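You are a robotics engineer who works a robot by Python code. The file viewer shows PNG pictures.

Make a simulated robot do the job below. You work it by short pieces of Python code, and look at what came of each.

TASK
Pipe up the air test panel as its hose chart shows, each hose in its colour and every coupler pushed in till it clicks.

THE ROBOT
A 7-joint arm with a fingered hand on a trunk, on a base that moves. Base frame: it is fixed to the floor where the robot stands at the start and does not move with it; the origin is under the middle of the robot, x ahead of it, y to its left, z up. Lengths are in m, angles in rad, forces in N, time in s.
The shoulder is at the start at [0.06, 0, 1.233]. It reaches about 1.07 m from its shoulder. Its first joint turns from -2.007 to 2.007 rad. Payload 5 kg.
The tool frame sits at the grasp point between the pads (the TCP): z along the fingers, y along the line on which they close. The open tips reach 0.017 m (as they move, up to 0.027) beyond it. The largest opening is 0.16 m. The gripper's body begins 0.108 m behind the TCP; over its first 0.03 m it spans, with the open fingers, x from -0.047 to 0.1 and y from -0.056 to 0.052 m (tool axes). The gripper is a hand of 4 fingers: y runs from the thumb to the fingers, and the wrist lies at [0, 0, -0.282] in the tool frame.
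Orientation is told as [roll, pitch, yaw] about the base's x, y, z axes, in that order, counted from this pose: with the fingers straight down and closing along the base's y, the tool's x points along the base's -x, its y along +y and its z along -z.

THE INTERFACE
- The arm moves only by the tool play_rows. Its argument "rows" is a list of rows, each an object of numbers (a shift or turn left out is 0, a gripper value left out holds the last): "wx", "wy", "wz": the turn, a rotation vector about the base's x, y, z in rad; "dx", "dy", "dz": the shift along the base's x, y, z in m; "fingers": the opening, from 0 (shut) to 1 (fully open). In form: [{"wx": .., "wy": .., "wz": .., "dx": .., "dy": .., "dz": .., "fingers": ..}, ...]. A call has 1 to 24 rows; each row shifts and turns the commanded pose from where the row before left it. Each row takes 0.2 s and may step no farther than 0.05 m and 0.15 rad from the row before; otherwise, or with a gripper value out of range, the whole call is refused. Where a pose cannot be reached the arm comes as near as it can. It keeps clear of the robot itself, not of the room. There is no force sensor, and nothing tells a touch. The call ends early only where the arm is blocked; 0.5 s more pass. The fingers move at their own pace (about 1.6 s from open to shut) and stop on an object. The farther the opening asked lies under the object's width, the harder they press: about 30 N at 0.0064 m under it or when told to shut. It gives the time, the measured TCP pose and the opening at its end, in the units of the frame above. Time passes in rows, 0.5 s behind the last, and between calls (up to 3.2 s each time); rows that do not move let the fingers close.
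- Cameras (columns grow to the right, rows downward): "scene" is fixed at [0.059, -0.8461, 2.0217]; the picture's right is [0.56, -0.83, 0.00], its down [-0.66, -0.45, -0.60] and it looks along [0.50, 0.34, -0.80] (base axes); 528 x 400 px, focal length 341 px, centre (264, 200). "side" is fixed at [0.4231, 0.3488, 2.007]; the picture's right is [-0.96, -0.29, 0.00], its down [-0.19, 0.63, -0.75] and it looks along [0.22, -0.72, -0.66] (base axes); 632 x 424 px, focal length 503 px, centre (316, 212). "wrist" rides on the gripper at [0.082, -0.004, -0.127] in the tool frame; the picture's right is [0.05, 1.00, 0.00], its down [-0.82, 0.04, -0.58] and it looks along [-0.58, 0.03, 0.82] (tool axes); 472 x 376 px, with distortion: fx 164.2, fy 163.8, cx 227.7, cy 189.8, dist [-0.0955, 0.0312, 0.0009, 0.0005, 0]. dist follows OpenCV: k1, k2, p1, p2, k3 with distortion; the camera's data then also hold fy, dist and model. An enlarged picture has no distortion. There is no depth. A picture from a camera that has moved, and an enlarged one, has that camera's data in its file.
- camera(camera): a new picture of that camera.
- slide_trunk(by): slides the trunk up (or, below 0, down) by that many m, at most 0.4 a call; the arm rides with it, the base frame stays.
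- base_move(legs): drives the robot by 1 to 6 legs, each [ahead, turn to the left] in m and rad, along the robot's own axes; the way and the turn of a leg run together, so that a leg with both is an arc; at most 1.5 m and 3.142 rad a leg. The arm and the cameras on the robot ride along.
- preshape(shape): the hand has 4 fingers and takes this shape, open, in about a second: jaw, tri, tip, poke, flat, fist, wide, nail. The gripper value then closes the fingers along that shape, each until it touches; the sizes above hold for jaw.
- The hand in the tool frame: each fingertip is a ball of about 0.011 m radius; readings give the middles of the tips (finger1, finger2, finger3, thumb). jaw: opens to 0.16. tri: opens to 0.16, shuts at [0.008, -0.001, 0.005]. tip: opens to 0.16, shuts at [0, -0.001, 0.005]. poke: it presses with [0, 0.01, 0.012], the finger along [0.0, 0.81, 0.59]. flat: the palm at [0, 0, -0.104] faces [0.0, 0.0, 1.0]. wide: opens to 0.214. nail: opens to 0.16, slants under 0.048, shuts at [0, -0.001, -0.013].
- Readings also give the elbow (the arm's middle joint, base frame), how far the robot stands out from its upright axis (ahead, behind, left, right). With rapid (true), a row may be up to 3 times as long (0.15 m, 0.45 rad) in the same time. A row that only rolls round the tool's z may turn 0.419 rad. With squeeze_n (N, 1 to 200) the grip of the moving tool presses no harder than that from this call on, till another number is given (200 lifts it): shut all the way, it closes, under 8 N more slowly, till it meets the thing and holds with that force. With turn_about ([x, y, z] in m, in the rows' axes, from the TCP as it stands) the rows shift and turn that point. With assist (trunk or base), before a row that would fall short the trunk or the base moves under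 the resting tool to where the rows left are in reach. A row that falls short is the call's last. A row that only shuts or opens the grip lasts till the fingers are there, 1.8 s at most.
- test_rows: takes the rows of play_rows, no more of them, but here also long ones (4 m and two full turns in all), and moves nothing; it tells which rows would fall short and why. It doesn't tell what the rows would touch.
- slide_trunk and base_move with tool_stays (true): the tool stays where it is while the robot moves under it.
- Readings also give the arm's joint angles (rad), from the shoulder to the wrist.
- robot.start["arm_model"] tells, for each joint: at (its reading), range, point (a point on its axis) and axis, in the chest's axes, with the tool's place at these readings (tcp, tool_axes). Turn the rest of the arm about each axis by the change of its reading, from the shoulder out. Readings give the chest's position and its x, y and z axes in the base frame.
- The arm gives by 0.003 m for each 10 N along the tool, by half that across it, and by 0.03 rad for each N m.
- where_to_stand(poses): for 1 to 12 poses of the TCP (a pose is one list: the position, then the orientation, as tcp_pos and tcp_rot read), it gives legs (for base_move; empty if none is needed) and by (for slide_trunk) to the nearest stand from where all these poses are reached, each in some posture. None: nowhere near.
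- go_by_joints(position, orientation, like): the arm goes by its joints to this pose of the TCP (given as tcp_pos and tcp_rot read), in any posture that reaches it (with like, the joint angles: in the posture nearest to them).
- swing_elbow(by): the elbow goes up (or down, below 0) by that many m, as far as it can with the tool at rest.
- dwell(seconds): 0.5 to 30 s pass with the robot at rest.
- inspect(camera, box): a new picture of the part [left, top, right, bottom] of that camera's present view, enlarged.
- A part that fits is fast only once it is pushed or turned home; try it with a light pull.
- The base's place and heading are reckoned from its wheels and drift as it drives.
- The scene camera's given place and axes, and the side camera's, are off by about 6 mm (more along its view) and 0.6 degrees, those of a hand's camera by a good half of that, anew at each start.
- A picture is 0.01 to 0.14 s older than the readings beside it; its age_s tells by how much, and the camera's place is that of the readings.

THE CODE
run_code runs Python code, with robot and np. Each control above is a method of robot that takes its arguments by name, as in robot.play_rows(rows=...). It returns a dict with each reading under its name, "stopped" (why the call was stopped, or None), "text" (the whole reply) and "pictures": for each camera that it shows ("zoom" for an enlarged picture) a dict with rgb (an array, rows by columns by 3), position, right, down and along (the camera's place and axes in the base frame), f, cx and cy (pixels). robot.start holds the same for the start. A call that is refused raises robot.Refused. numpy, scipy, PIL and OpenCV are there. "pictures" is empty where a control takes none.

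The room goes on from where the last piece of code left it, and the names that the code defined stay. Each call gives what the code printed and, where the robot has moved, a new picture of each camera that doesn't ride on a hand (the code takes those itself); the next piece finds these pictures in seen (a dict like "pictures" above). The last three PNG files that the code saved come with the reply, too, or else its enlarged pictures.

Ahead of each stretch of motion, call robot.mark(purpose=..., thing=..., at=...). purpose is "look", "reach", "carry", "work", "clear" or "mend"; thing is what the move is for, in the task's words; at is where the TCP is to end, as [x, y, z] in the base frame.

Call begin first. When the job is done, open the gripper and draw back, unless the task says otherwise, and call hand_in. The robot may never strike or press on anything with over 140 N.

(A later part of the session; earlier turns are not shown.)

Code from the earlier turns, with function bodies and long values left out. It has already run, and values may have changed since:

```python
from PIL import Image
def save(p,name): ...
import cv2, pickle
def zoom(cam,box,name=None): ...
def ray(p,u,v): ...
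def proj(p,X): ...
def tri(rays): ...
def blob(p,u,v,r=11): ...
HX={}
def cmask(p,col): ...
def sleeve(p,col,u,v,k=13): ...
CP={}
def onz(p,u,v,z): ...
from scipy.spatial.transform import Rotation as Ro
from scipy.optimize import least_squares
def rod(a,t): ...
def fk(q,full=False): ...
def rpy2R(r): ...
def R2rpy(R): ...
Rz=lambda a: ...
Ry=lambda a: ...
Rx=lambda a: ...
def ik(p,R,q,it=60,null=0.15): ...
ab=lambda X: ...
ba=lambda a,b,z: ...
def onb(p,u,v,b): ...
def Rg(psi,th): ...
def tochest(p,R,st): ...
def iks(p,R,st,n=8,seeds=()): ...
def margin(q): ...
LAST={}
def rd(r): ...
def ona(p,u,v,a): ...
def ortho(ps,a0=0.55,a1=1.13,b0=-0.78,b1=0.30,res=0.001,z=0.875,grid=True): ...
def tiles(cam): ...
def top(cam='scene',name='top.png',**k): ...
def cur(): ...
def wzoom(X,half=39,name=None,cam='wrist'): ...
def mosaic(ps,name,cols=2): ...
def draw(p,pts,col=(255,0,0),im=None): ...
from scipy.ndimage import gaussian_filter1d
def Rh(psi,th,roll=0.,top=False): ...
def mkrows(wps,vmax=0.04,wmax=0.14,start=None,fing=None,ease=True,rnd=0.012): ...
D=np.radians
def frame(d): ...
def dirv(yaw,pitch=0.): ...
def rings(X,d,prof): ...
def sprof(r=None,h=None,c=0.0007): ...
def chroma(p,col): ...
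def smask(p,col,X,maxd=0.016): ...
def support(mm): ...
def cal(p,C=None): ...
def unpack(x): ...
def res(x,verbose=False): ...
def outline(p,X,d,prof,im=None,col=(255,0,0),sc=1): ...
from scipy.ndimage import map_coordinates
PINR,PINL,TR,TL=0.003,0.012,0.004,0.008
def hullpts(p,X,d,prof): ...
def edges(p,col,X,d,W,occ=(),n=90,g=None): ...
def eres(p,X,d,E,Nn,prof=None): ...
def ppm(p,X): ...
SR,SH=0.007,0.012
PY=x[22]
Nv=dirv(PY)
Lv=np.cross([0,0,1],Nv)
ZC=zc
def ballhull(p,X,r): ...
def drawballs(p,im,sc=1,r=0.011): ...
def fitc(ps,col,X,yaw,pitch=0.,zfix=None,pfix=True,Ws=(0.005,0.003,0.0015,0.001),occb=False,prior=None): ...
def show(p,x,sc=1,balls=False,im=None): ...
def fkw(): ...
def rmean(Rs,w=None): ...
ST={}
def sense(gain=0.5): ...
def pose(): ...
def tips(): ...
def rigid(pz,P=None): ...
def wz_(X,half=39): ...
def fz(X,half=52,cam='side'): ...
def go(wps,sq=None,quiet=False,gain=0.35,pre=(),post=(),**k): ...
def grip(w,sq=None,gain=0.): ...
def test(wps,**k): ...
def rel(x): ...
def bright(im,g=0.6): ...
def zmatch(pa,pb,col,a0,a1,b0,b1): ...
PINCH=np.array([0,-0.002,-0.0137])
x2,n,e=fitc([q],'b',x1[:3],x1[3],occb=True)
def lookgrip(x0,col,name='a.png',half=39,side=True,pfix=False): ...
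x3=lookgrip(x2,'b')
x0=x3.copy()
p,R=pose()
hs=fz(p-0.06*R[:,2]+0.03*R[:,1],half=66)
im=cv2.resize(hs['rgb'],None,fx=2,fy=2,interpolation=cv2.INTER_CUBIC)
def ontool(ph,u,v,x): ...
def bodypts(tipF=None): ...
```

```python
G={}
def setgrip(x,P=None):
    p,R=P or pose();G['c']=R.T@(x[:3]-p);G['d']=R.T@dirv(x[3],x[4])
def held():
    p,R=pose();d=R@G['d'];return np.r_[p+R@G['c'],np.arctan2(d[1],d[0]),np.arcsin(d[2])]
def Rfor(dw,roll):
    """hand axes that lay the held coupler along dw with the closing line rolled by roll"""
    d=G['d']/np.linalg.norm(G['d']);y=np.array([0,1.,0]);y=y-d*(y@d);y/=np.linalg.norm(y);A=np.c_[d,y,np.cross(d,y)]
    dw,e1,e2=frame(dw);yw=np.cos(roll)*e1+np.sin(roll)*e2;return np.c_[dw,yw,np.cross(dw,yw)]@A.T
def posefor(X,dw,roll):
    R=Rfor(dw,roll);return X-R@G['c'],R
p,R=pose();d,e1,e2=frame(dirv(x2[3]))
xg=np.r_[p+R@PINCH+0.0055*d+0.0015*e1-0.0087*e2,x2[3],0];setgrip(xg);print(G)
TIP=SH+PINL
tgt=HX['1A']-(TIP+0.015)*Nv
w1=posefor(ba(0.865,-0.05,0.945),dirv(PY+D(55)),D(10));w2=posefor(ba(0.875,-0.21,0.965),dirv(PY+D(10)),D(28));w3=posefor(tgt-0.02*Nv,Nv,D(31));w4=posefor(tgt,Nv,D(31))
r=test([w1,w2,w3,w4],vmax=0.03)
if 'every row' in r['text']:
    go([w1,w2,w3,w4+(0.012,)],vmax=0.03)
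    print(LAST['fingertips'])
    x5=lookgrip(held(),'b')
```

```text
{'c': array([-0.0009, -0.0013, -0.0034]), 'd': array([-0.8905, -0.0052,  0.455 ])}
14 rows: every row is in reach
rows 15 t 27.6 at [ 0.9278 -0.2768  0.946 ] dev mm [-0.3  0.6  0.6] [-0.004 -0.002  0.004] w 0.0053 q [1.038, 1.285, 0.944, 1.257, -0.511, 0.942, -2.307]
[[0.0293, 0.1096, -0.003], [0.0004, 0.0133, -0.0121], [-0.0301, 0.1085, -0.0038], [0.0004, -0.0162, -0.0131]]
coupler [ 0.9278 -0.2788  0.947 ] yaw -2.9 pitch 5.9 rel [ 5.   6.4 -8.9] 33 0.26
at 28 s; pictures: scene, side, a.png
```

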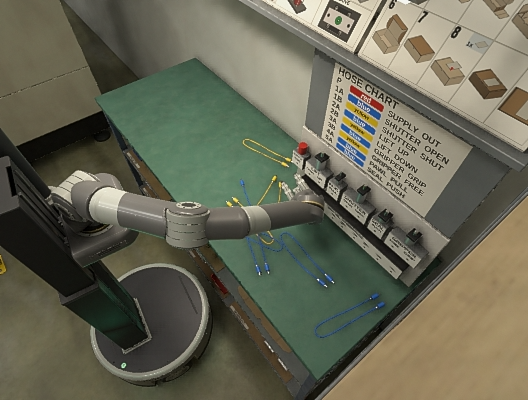

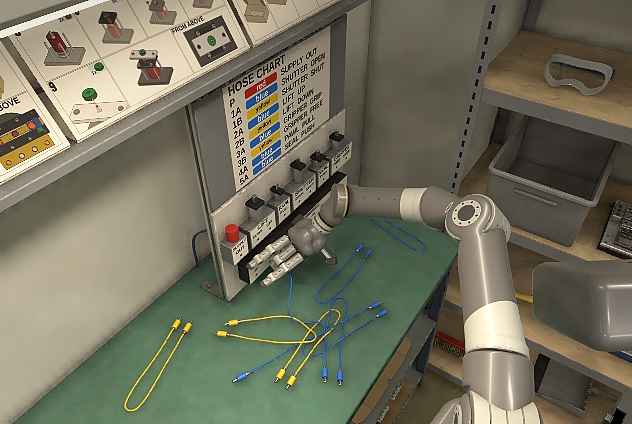

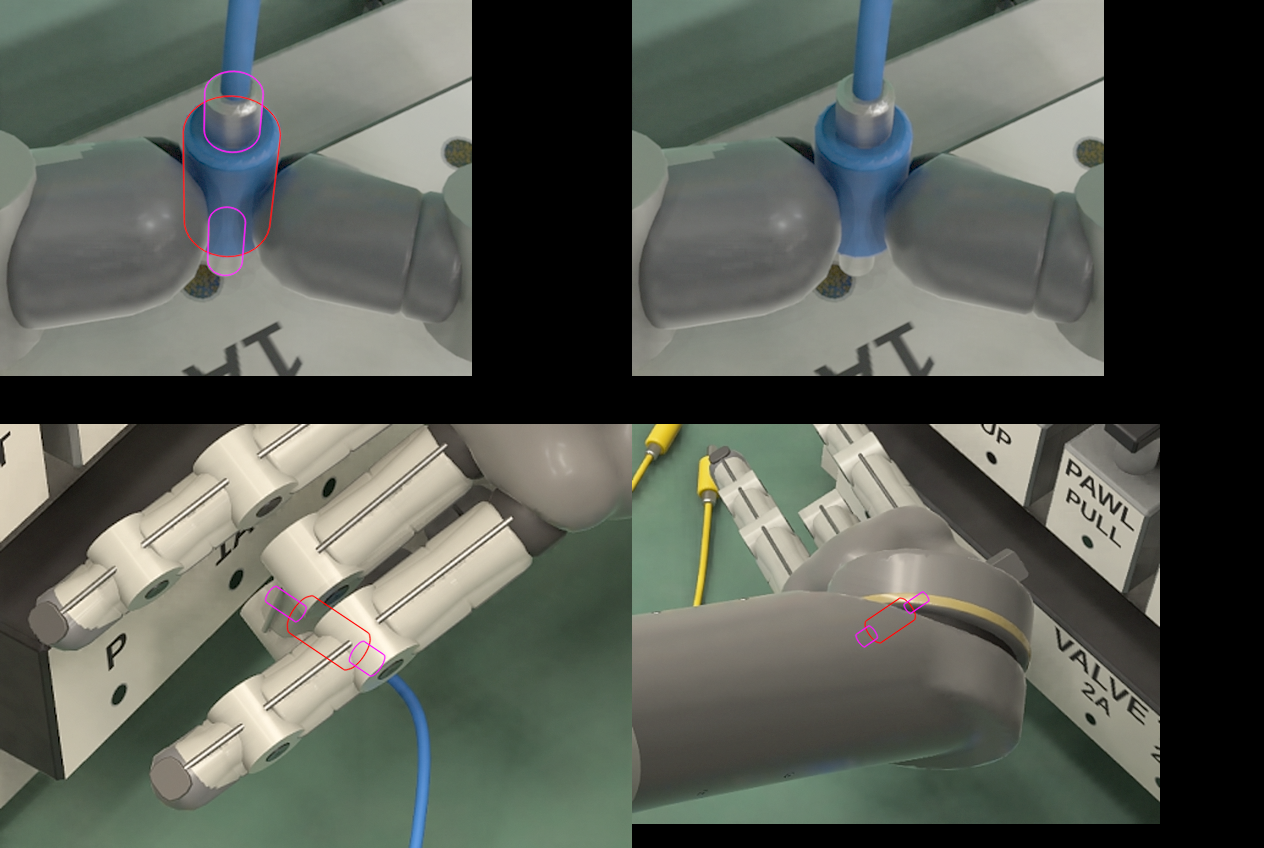

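```python
HRAD=0.0032
def hring(X,r=None,n=32):
    a=np.arange(n)*2*np.pi/n;return X+(r or HRAD)*(np.cos(a)[:,None]*Lv+np.sin(a)[:,None]*np.array([0,0,1.]))
def findhole(p,X,search=0.007,occ=()):
    """dark disc on the light face near X; returns its point on the face plane, radius and a score"""
    res=0.0001;h=search+0.005;t=np.arange(-h,h+1e-9,res);Xg=X+t[None,:,None]*Lv+t[:,None,None]*np.array([0,0,1.])
    uv=proj(p,Xg).astype(np.float32)-.5;g=cv2.remap(np.asarray(p['rgb']).astype(np.float32).mean(2),uv[...,0],uv[...,1],cv2.INTER_LINEAR,borderMode=cv2.BORDER_REPLICATE)
    g=cv2.GaussianBlur(np.log(g+15),(0,0),1.5);gy,gx=np.gradient(g);a=np.arange(48)*2*np.pi/48;best=None
    for r in (HRAD-0.0002,HRAD,HRAD+0.0002):
        S=np.zeros_like(g);rp=r/res
        for ca,sa in zip(np.cos(a),np.sin(a)):
            m=np.clip(gx*ca+gy*sa,0,None);m=np.minimum(m,0.06)*((np.abs(gy*ca-gx*sa))<0.6*m+1e-3)
            S+=cv2.warpAffine(m,np.float32([[1,0,-rp*ca],[0,1,-rp*sa]]),g.shape[::-1])
        S=cv2.GaussianBlur(S,(0,0),1.5);k=int(0.005/res);S[:k]=0;S[-k:]=0;S[:,:k]=0;S[:,-k:]=0
        i,j=np.unravel_index(S.argmax(),S.shape)
        if best is None or S[i,j]>best[2]: best=(X+t[j]*Lv+t[i]*np.array([0,0,1.]),r,S[i,j]/48/0.06,S[i,j])[:2]+(S[i,j],)
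    return best[0],best[1],best[2]/48/0.06
def drawring(p,X,im,sc=1,col=(0,255,0)):
    cv2.polylines(im,[((proj(p,hring(X))*sc-.5)*16).astype(np.int32)],True,col,1,cv2.LINE_AA,4);return im
ims=[];HOBS=[]
for k in ['P','1A','1B','2A','2B','3A']:
    q=wz_(HX[k]);X,r,s=findhole(q,HX[k]);print(k,np.round(1000*ab(X-HX[k]),1),r,round(s,2));HOBS.append((q,k,X,s))
    ims.append(drawring(q,HX[k],drawring(q,X,bright(q['rgb'],.7)),col=(255,0,0)))
mosaic(ims,'a.png',3)
q=wz_(x5[:3]+0.006*Nv,30);Image.fromarray(np.hstack([bright(show(q,x5,2),.6)[:,222:722],bright(cv2.resize(q['rgb'],None,fx=2,fy=2,interpolation=cv2.INTER_CUBIC),.6)[:,222:722]])).save('b.png')
```

```text
P [ 0.  -2.2 -2.6] 0.0034000000000000002 0.95
1A [ 0.  -2.5 -2. ] 0.003 0.56
1B [ 0.  -2.9 -2.9] 0.0034000000000000002 0.96
2A [-0.   4.8 -5.5] 0.003 0.16
2B [-0.  -3.9 -3.4] 0.0034000000000000002 0.96
3A [0.  6.  5.2] 0.0032 0.01
at 28 s; pictures: a.png, b.png
```

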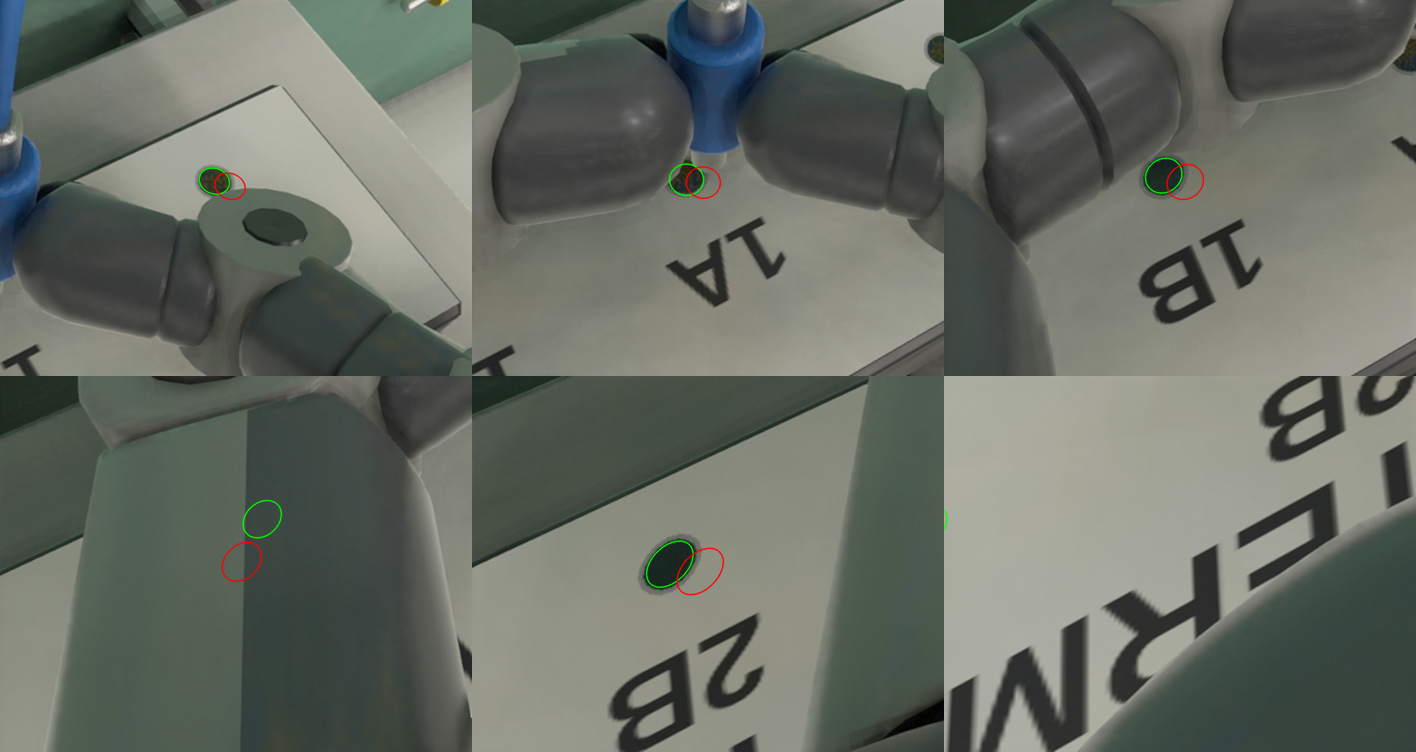

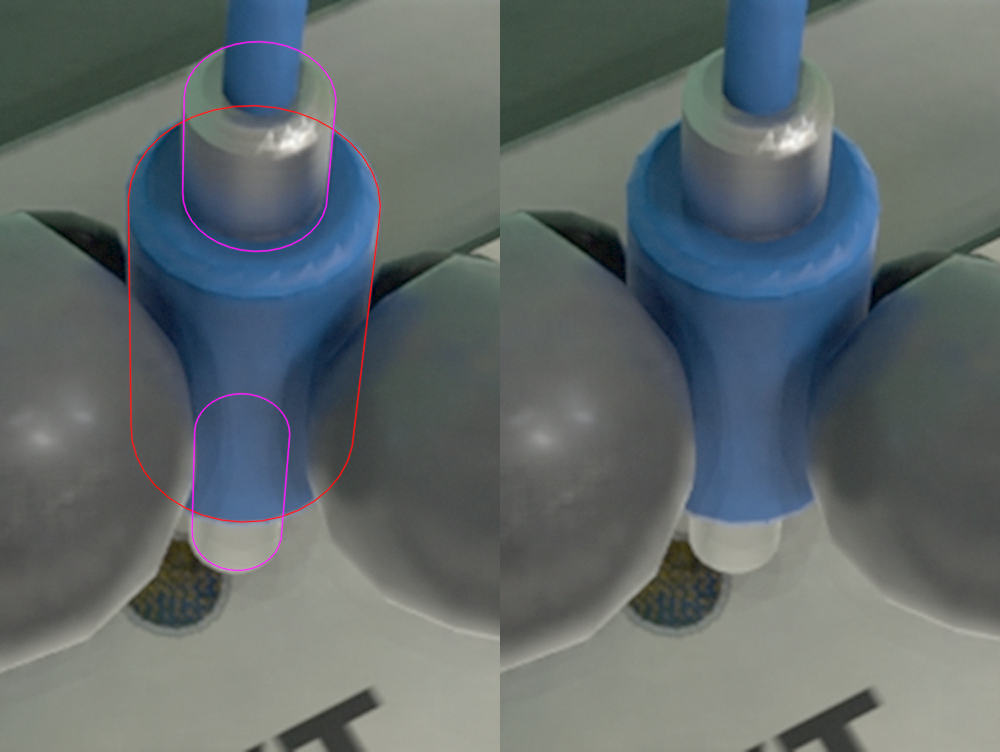

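```python
def pnp(obs,smin=0.8):
    """shift (and slight turn) of the panel that fits the holes seen"""
    ob=[(q,k,proj(q,X),s) for q,k,X,s in obs if s>=smin];c0=np.array(ob[0][0]['position'])
    def T(y,X): return c0+Ro.from_rotvec(y[3:]).apply(X-c0)+y[:3]
    def f(y): return np.concatenate([(proj(q,T(y,HX[k]))-uv)/0.7 for q,k,uv,s in ob]+[y[:3]/0.003,y[3:]/0.004])
    s=least_squares(f,np.zeros(6),x_scale=1e-3,loss='soft_l1');return (lambda X:T(s.x,X)),len(ob),float(np.abs(s.fun[:-6]).max()*0.7)
Tp,n,e=pnp(HOBS);hole=Tp(HX['1A']);print(n,e,np.round(1000*ab(hole-HX['1A']),1))
setgrip(x5);tip=x5[:3]+TIP*dirv(x5[3],x5[4]);print('tip from hole',np.round(1000*ab(tip-hole),1))
robot.mark(purpose='work',thing='blue coupler into 1A',at=[float(v) for v in hole-0.015*Nv])
p,R=pose();dl=hole-0.001*Nv-tip;dlat=dl-Nv*(dl@Nv)
go([(p+dlat+0.6*Nv*(dl@Nv),R,0.008),(p+dl,R,0.004)],gain=0)
def lookins(key,col,keys,name='a.png'):
    obs=[]
    for k in keys:
        q=wz_(HX[k]);X,r,s=findhole(q,HX[k]+PO['d']);obs.append((q,k,X,s))
    Tp,n,e=pnp(obs);hole=Tp(HX[key]);PO['d']=hole-HX[key]
    x0=held();q=wz_(x0[:3]+0.006*Nv,30);x,nn,ee=fitc([q],col,x0[:3],x0[3],x0[4],occb=True,pfix=False,prior=lambda y:[((y[:3]-x0[:3])@q['along'])/0.0007])
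    tip=x[:3]+TIP*dirv(x[3],x[4])
    print('holes',[(k,round(s,2)) for _,k,_,s in obs],'err',round(e,2),'off',np.round(1000*ab(PO['d']),1))
    print('tip from hole',np.round(1000*ab(tip-hole),1),'centre',np.round(1000*ab(x[:3]-hole),1),'yaw',round(np.degrees(x[3]-PY),1),'pitch',round(np.degrees(x[4]),1),'slip',np.round(1000*ab(x[:3]-x0[:3]),1),nn,round(ee,2),'w',LAST['width'])
    a=drawring(q,hole,bright(show(q,x,2),.6),2)[:,222:722];b=bright(cv2.resize(q['rgb'],None,fx=2,fy=2,interpolation=cv2.INTER_CUBIC),.6)[:,222:722]
    s=bright(fz(hole+0.04*Lv+[0,0,0.04],52)['rgb'],.75);sc=bright(fz(hole+0.04*Lv+[0,0,0.04],44,'scene')['rgb'],.75)
    o=np.zeros((824,1632,3),np.uint8);o[:752,:500]=a;o[:752,500:1000]=b;o[:424,1000:]=s;o[424:,1000:1528]=sc;Image.fromarray(o).save(name)
    return x,hole,tip
PO={'d':hole-HX['1A']}
x6,hole,tip=lookins('1A','b',['P','1B','2A','2B'])
```

```text
3 0.31929648560671353 [-1.2 -2.8 -2.3]
tip from hole [-13.4   2.7   3.8]
rows 3 t 28.8 at [ 0.9402 -0.2795  0.9421] dev mm [ 1.2 -0.2 -1.3] [-0.004 -0.001  0.004] w 0.0053 q [1.004, 1.311, 0.939, 1.192, -0.517, 0.969, -2.321]
holes [('P', np.float32(0.99)), ('1B', np.float32(0.95)), ('2A', np.float32(0.02)), ('2B', np.float32(0.96))] err 0.15 off [-1.8 -2.5 -0.7]
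tip from hole [-0.5 -0.5 -1.5] centre [-24.3   0.8  -4.2] yaw -3.2 pitch 6.3 slip [-0. -0. -0.] 33 0.49 w 0.0053
at 29 s; pictures: scene, side, a.png
```

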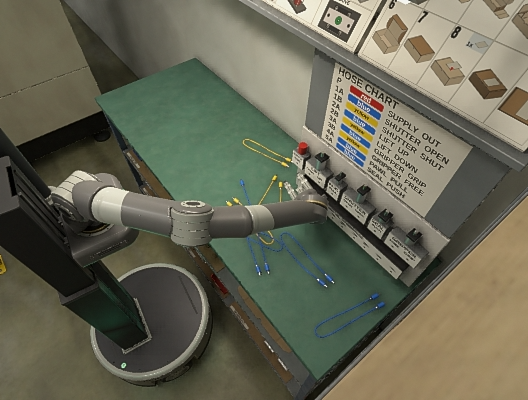

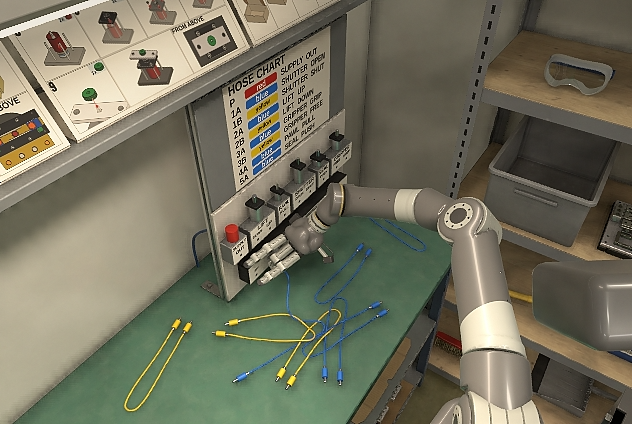

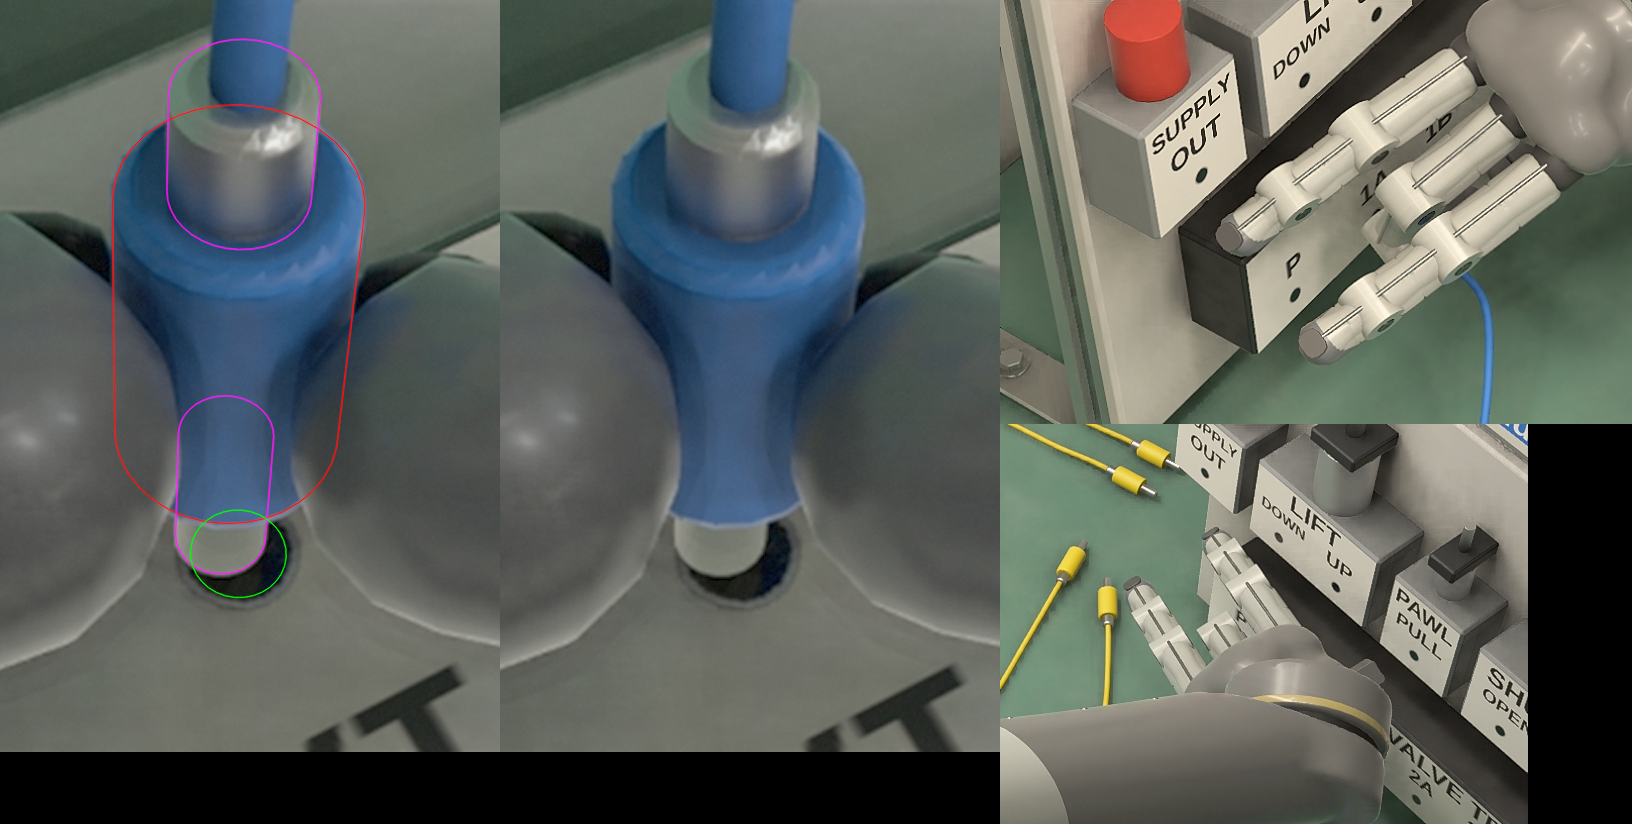

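```python
setgrip(x6);p,R=pose();dl=hole-tip;dlat=dl-Nv*(dl@Nv);lev=(tip-x6[:3]);lev-=Nv*(lev@Nv)
go([(p+dlat,R,0.002),(p+dlat+0.004*Nv+0.15*lev,R,0.002),(p+dlat+0.009*Nv+0.55*lev,R,0.0025)],gain=0,ease=False)
print(LAST['fingertips'])
x7,hole,tip=lookins('1A','b',['P','1B','2A','2B'])
```

```text
rows 5 t 30.3 at [ 0.9492 -0.2797  0.9451] dev mm [ 0.8 -1.4 -0.8] [-0.005 -0.002  0.003] w 0.0029 q [0.979, 1.318, 0.935, 1.148, -0.52, 0.991, -2.325]
[[0.0306, 0.1128, -0.0044], [-0.0001, 0.0108, -0.0132], [-0.03, 0.1099, -0.0042], [0.0006, -0.0137, -0.0132]]
Traceback (most recent call last):
  File "code44", line 4, in <module>
    x7,hole,tip=lookins('1A','b',['P','1B','2A','2B'])
                ~~~~~~~^^^^^^^^^^^^^^^^^^^^^^^^^^^^^^^
  File "code43", line 17, in lookins
    x0=held();q=wz_(x0[:3]+0.006*Nv,30);x,nn,ee=fitc([q],col,x0[:3],x0[3],x0[4],occb=True,pfix=False,prior=lambda y:[((y[:3]-x0[:3])@q['along'])/0.0007])
                                                ~~~~^^^^^^^^^^^^^^^^^^^^^^^^^^^^^^^^^^^^^^^^^^^^^^^^^^^^^^^^^^^^^^^^^^^^^^^^^^^^^^^^^^^^^^^^^^^^^^^^^^^^^
  File "code28", line 18, in fitc
    e=np.concatenate([eres(p,x[:3],dirv(x[3],x[4]),E,Nn) for p,E,Nn in ob if len(E)])
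ValueError: need at least one array to concatenate
at 32 s; pictures: scene, side, 214_zoom.png, 216_zoom.png, 218_zoom.png
```

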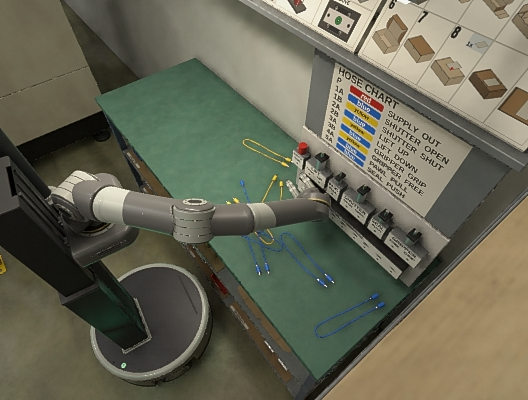

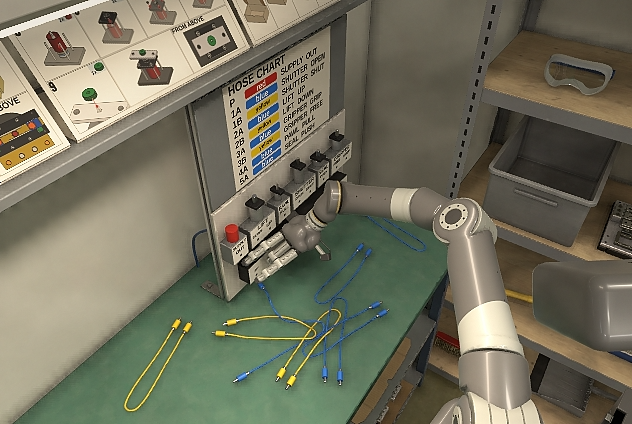

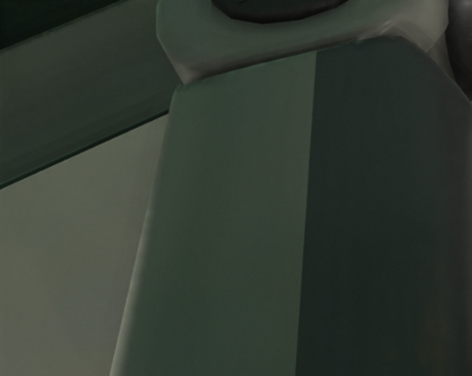

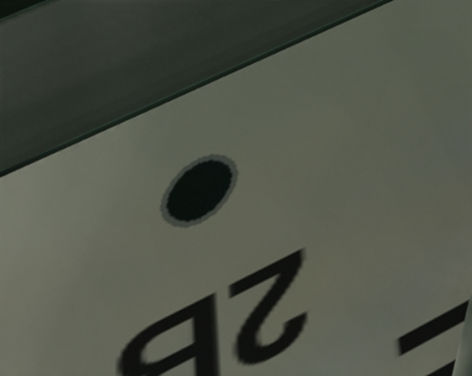

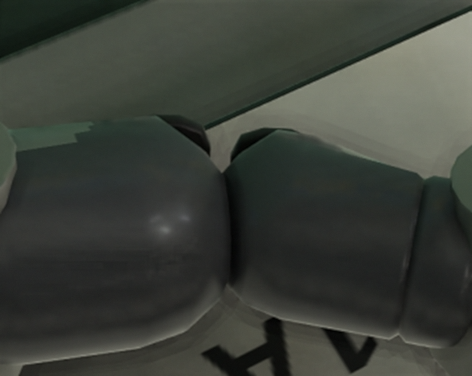

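```python
a1=fz(ba(0.92,-0.22,0.87),60);a2=fz(ba(0.92,-0.22,0.87),50,'scene');w=robot.camera(camera='wrist')['pictures']['wrist']
a3=wz_(ba(0.95,-0.25,0.87),70)
mosaic([bright(a1['rgb'],.75),bright(a2['rgb'],.75),bright(w['rgb'],.7),bright(a3['rgb'],.6)],'a.png')
print(LAST['fingertips'],LAST['width'])
```

```text
[[0.0306, 0.1128, -0.0044], [-0.0001, 0.0108, -0.0132], [-0.03, 0.1099, -0.0042], [0.0006, -0.0137, -0.0132]] 0.0029
at 35 s; pictures: a.png
```

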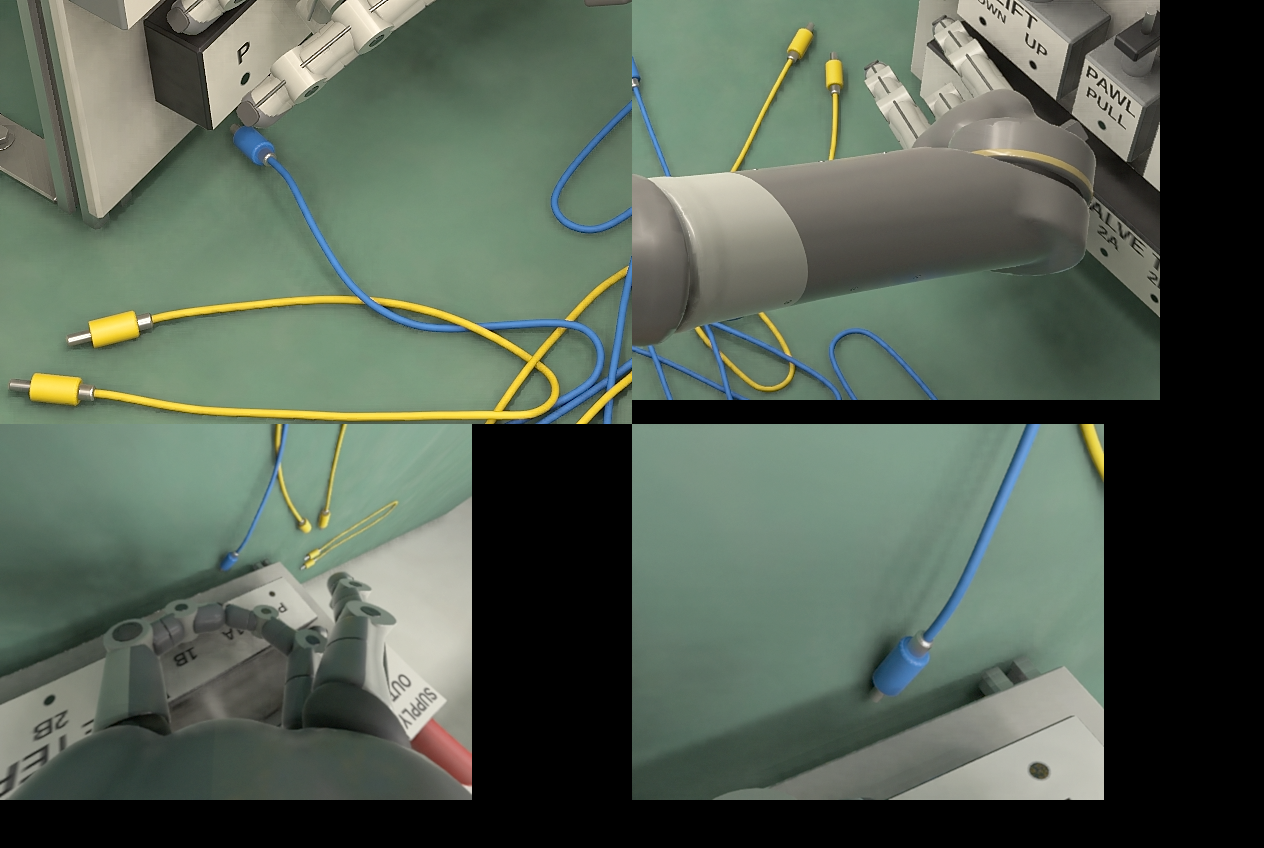

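```python
obs=[]
for k in ['P','1B','2B']:
    q=wz_(HX[k]);X,r,s=findhole(q,HX[k]+PO['d']);obs.append((q,k,X,s));print(k,round(s,2))
Tp,n,e=pnp(obs);hole=Tp(HX['1A']);x0=held();print('off',1000*ab(hole-HX['1A']),'virtual tip from hole',1000*ab(x0[:3]+TIP*dirv(x0[3],x0[4])-hole),'centre',1000*ab(x0[:3]-hole))
X0=onz(a1,253,145,ZC);print(ab(X0))
xs,n,e=fitc([a1],'b',X0,PY-D(15),zfix=ZC);print('side',ab(xs[:3]),np.degrees(xs[3]-PY),n,e)
q=wz_(xs[:3]);xw,n,e=fitc([q],'b',xs[:3],xs[3],Ws=(0.008,0.004,0.002,0.001));print('wrist',ab(xw[:3]),np.degrees(xw[3]-PY),n,e)
mosaic([bright(show(a1,xs),.75),bright(show(q,xw),.6)],'a.png')
```

```text
P 0.99
1B 0.22
2B 0.96
off [-1.9823 -1.623  -0.9382] virtual tip from hole [ 8.7536 -1.578   1.7286] centre [-15.0636  -0.2308  -0.903 ]
[ 0.9805 -0.2345  0.8707]
side [ 0.9783 -0.2342  0.8707] -15.005727380073983 66 0.2818729010555714
wrist [ 1.0173 -0.2139  0.8388] -35.12642810118595 43 0.5249668740372613
at 35 s; pictures: a.png
```

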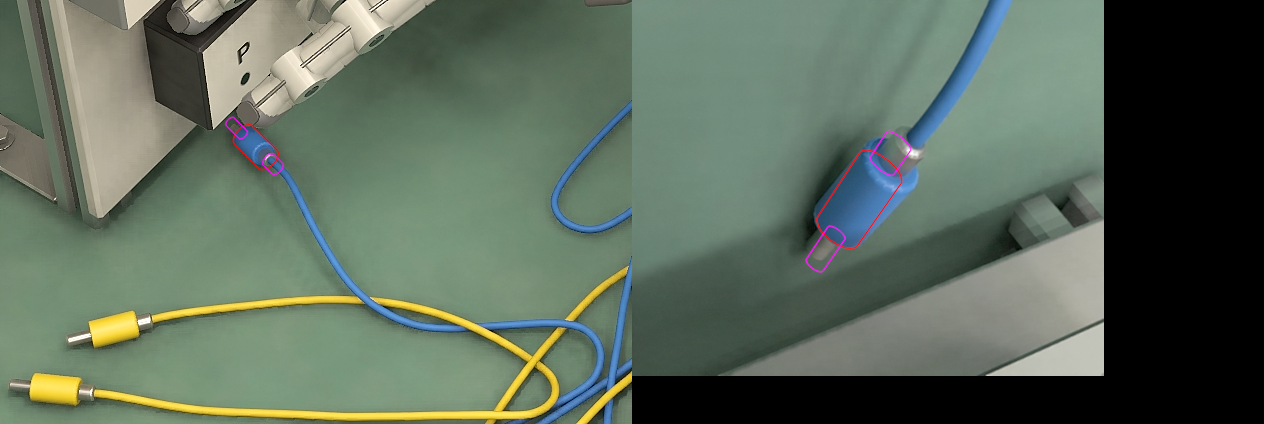

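```python
def ridge(p,col,pts):
    """centre line of a hose through the rough pixel path pts"""
    g=cv2.GaussianBlur(chroma(p,col),(0,0),1.0);P=np.array(pts,float);s=np.r_[0,np.cumsum(np.linalg.norm(np.diff(P,axis=0),axis=1))];t=np.arange(0,s[-1],3.)
    Q=np.c_[np.interp(t,s,P[:,0]),np.interp(t,s,P[:,1])];T=np.gradient(gaussian_filter1d(Q,3,axis=0,mode='nearest'),axis=0);T/=np.linalg.norm(T,axis=1)[:,None];Nn=np.c_[T[:,1],-T[:,0]];o=np.arange(-12,12.1,.5);out=[]
    for a,n in zip(Q,Nn):
        xy=a+o[:,None]*n;v=np.clip(map_coordinates(g,[xy[:,1]-.5,xy[:,0]-.5],order=1)-0.08,0,None)
        if v.sum()>0: out.append(a+n*(v@o)/v.sum())
    return np.array(out)
c1=ridge(a1,'b',[(277,163),(292,185),(305,215),(325,255),(350,285)])
c2=ridge(a3,'b',[(300,212),(320,175),(350,110),(375,55),(397,4)])
def curve3(pa,ca,pb,cb):
    rb=[ray(pb,*u) for u in cb];out=[]
    for u in ca:
        ra=ray(pa,*u);b=min((tri([ra,r]) for r in rb),key=lambda t:t[1][0]);out.append(np.r_[b[0],b[1][0]])
    return np.array(out)
Hc=curve3(a1,c1[::3],a3,c2)
for h in Hc: print(ab(h[:3]),round(h[3],4))
xs,n,e=fitc([a1,q],'b',xs[:3],xs[3],pfix=False,Ws=(0.006,0.004,0.002,0.001));print('both',ab(xs[:3]),np.degrees(xs[3]-PY),np.degrees(xs[4]),n,e)
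T0=top('scene',b1=0.2,b0=-0.6)
```

```text
[ 0.9566 -0.2254  0.8796] 0.0001
[ 0.9496 -0.2226  0.8816] 0.0001
[ 0.9433 -0.2199  0.8826] 0.0002
[ 0.9384 -0.2176  0.8825] 0.0001
[ 0.9333 -0.2148  0.882 ] 0.0001
[ 0.9286 -0.2122  0.8811] 0.0001
[ 0.924  -0.2097  0.8802] 0.0001
[ 0.9196 -0.2072  0.8791] 0.0002
[ 0.9147 -0.2046  0.8783] 0.0
[ 0.9098 -0.2022  0.8775] 0.0001
[ 0.9051 -0.1999  0.8768] 0.0001
[ 0.9005 -0.1977  0.8761] 0.0001
[ 0.8964 -0.1958  0.8751] 0.0003
[ 0.8948 -0.1951  0.8734] 0.0025
[ 0.8931 -0.1944  0.8717] 0.0049
[ 0.8913 -0.1939  0.8701] 0.0072
both [ 0.9775 -0.2334  0.8719] -20.356495392601545 -16.290404684888795 148 0.8968813135274871
at 35 s; pictures: top.png
```

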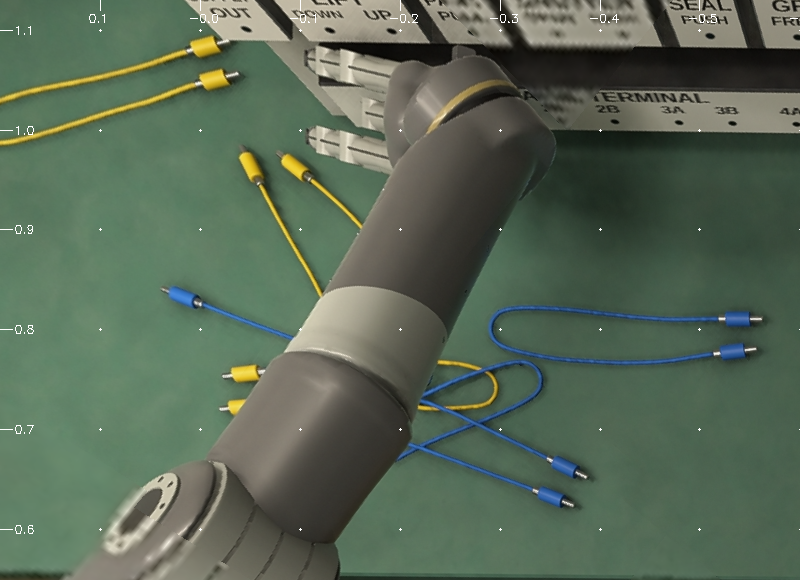

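```python
c=CP['B1b'];pa=fz(c['X'],52);xs,n,e=fitc([pa],'b',c['X'],c['yaw'],zfix=ZC);print(ab(xs[:3]),np.degrees(xs[3]-PY),n,e)
DZW=-0.003   # the bench reads this much lower in the wrist frame
def pickpose(x,th,ro,back=0.0075,up=0.006,lat=0.):
    d=dirv(x[3]);l=np.cross([0,0,1],d);R=Rh(x[3],D(th),D(ro));return x[:3]-back*d+lat*l+np.array([0,0,up])-R@PINCH,R
xs[2]+=DZW
robot.mark(purpose='mend',thing='blue hose for 1A, take its other coupler',at=[float(v) for v in xs[:3]])
p,R=pose();hv=pickpose(xs,27,3,back=0.02,up=0.05)
w1=(p-0.05*Nv,R);w2=(ba(0.84,-0.12,0.955),Rh(PY+D(35),D(27),D(12)))
r=test([w1,w2,hv],fing=0.024)
if 'every row' in r['text']:
    go([w1+(0.025,),w2,hv],fing=0.024)
    q=wz_(xs[:3]);xa,n,e=fitc([q],'b',xs[:3],xs[3]);print(ab(xa[:3]),np.degrees(xa[3]-PY),rel(xa),n,e,LAST['fingertips'])
    Image.fromarray(bright(show(q,xa,2))).save('a.png')
```

```text
[0.8318 0.0111 0.8707] 62.683071326246214 68 1.0745840888243094
12 rows: every row is in reach
rows 12 t 38.0 at [ 0.8232 -0.0002  0.9057] dev mm [ 0.2 -0.6  0.4] [ 0.005 -0.    -0.001] w 0.0242 q [0.867, 1.115, 0.977, 1.864, -0.888, 0.66, -2.59]
[0.8325 0.0141 0.8659] 68.62827190866933 [ 23.1  -1.5 -51.8] 76 0.3297948295996491 [[0.0308, 0.1216, -0.0136], [-0.0001, 0.0227, -0.0123], [-0.0303, 0.1256, -0.015], [-0.0003, -0.0246, -0.0141]]
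at 38 s; pictures: scene, side, a.png
```

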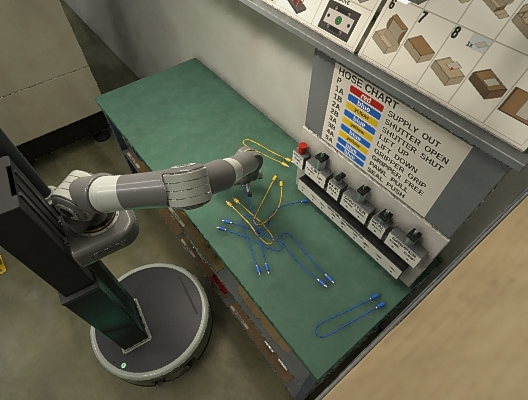

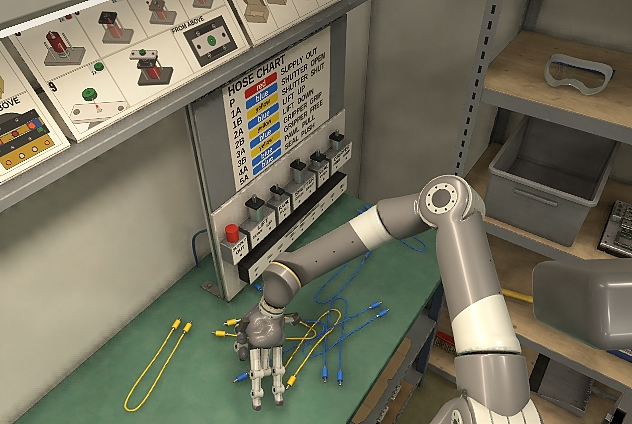

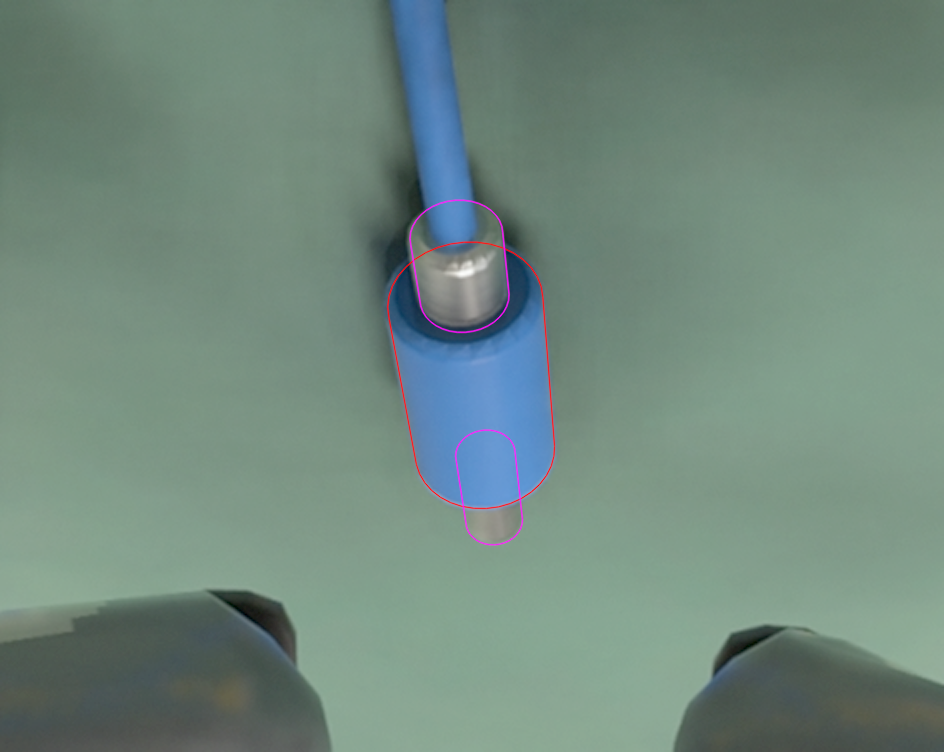

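```python
w1=pickpose(xa,27,3,up=0.016);w2=pickpose(xa,27,3,up=0.0025)
go([w1+(0.02,),w2+(0.005,)],gain=0.0)
print(LAST['fingertips'])
q=wz_(xa[:3],70);x2,n,e=fitc([q],'b',xa[:3]-ST['dev'][0],xa[3],occb=True);print(ab(x2[:3]),np.degrees(x2[3]-PY),rel(x2),n,e)
Image.fromarray(bright(show(q,x2,2,True),.5)).save('a.png')
q2=fz(xa[:3]+0.06*np.cross([0,0,1],dirv(xa[3])));Image.fromarray(bright(cv2.resize(q2['rgb'],None,fx=2,fy=2,interpolation=cv2.INTER_CUBIC),0.75)).save('b.png')
```

```text
rows 7 t 39.9 at [0.8295 0.0139 0.8564] dev mm [ 0.9 -0.1  5.9] [ 0.008  0.008 -0.002] w 0.0248 q [0.792, 1.225, 0.939, 1.766, -0.929, 0.703, -2.702]
[[0.0306, 0.1232, -0.014], [-0.0001, 0.0227, -0.0123], [-0.0303, 0.1256, -0.015], [-0.0002, -0.0244, -0.0154]]
[0.8312 0.0151 0.8614] 69.19791322495136 [ 8.   1.4 -7. ] 74 0.2636324871930995
at 40 s; pictures: scene, side, a.png, b.png
```

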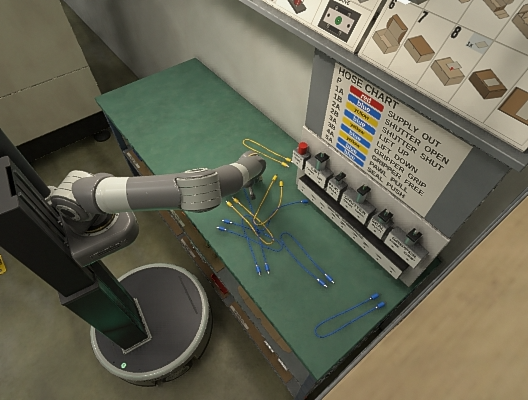

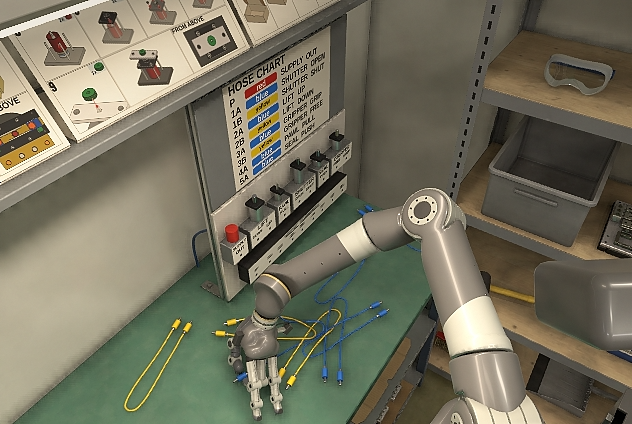

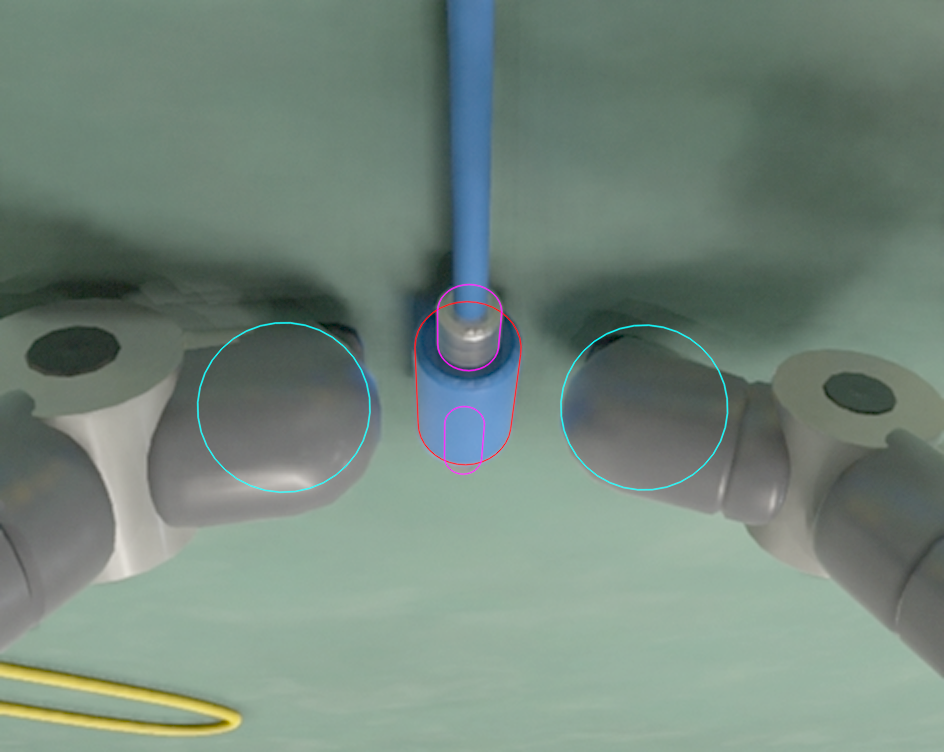

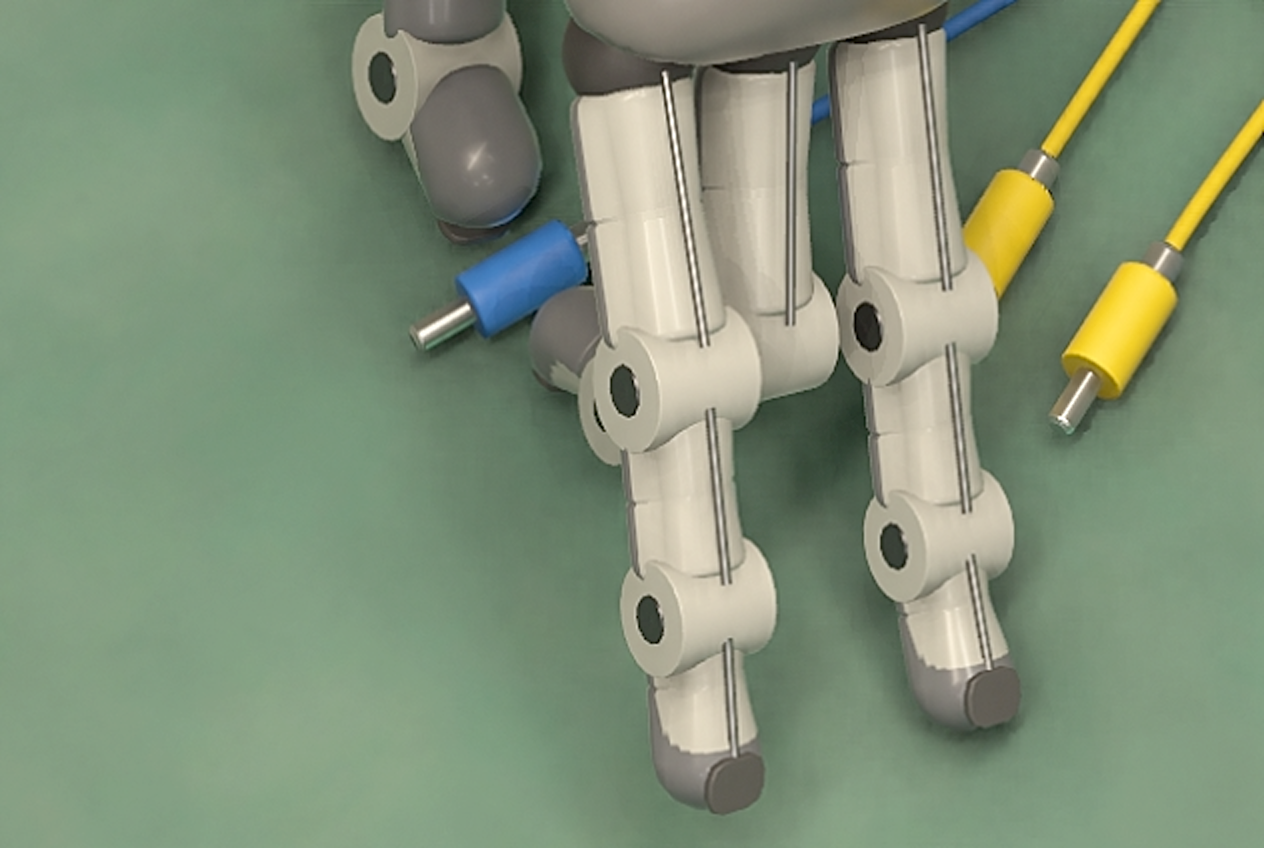

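```python
cr=pose()[1].T@(x2[:3]-pose()[0])
p,R=pose();setgrip(x2)
go([(p+[0,0,0.003],R)],gain=0.0,quiet=True,fing=0.0,sq=12,post=[dict(fingers=0.0)])
print(LAST['width'],LAST['fingertips'],1000*ST['dev'][0])
def lookgrip(x0,col,name='a.png',side=True,sd=0.0007):
    q=wz_(x0[:3]+0.004*dirv(x0[3]),30);x,n,e=fitc([q],col,x0[:3],x0[3],x0[4],occb=True,pfix=False,prior=lambda y:[((y[:3]-x0[:3])@q['along'])/sd])
    R=pose()[1];dt=R.T@dirv(x[3],x[4])
    print('coupler',ab(x[:3]),'yaw',round(np.degrees(x[3]-PY),1),'pitch',round(np.degrees(x[4]),1),'in tool',np.round(1000*R.T@(x[:3]-pose()[0]),1),'beta',round(np.degrees(np.arctan2(dt[2],-dt[0])),1),n,round(e,2),'w',LAST['width'])
    a=bright(show(q,x,2),.6)[:,172:772];b=bright(cv2.resize(q['rgb'],None,fx=2,fy=2,interpolation=cv2.INTER_CUBIC),.6)[:,172:772]
    Image.fromarray(np.hstack([a,b])).save(name);return x
x3=lookgrip(held(),'b','a.png')
robot.mark(purpose='carry',thing='blue hose, coupler to 1A',at=[float(v) for v in HX['1A']-0.015*Nv])
setgrip(x3);p,R=pose()
go([(p+[0,0,0.024],R,0.008)]);print(LAST['fingertips'])
x4=lookgrip(held(),'b','b.png')
```

```text
0.0086 [[0.03, 0.1236, -0.0137], [-0.0006, 0.0127, -0.0113], [-0.0303, 0.1256, -0.015], [0.0, -0.0187, -0.0144]] [ 0.6881 -0.9768  3.4223]
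coupler [0.8322 0.0139 0.8641] yaw 69.0 pitch 0.1 in tool [-3.1 -2.2 -3.9] beta 26.9 31 0.58 w 0.0086
rows 5 t 42.4 at [0.8299 0.0141 0.8832] dev mm [ 1.   0.7 -0.4] [ 0.004 -0.001 -0.002] w 0.0044 q [0.813, 1.189, 0.965, 1.792, -0.916, 0.712, -2.698]
[[0.0309, 0.0993, 0.0027], [-0.0007, 0.0105, -0.012], [-0.0296, 0.1001, 0.0006], [0.0, -0.0179, -0.0144]]
coupler [0.8325 0.0131 0.8862] yaw 70.5 pitch 4.5 in tool [-1.4 -2.7 -2.8] beta 22.6 32 0.47 w 0.0044
at 42 s; pictures: scene, side, a.png, b.png
```

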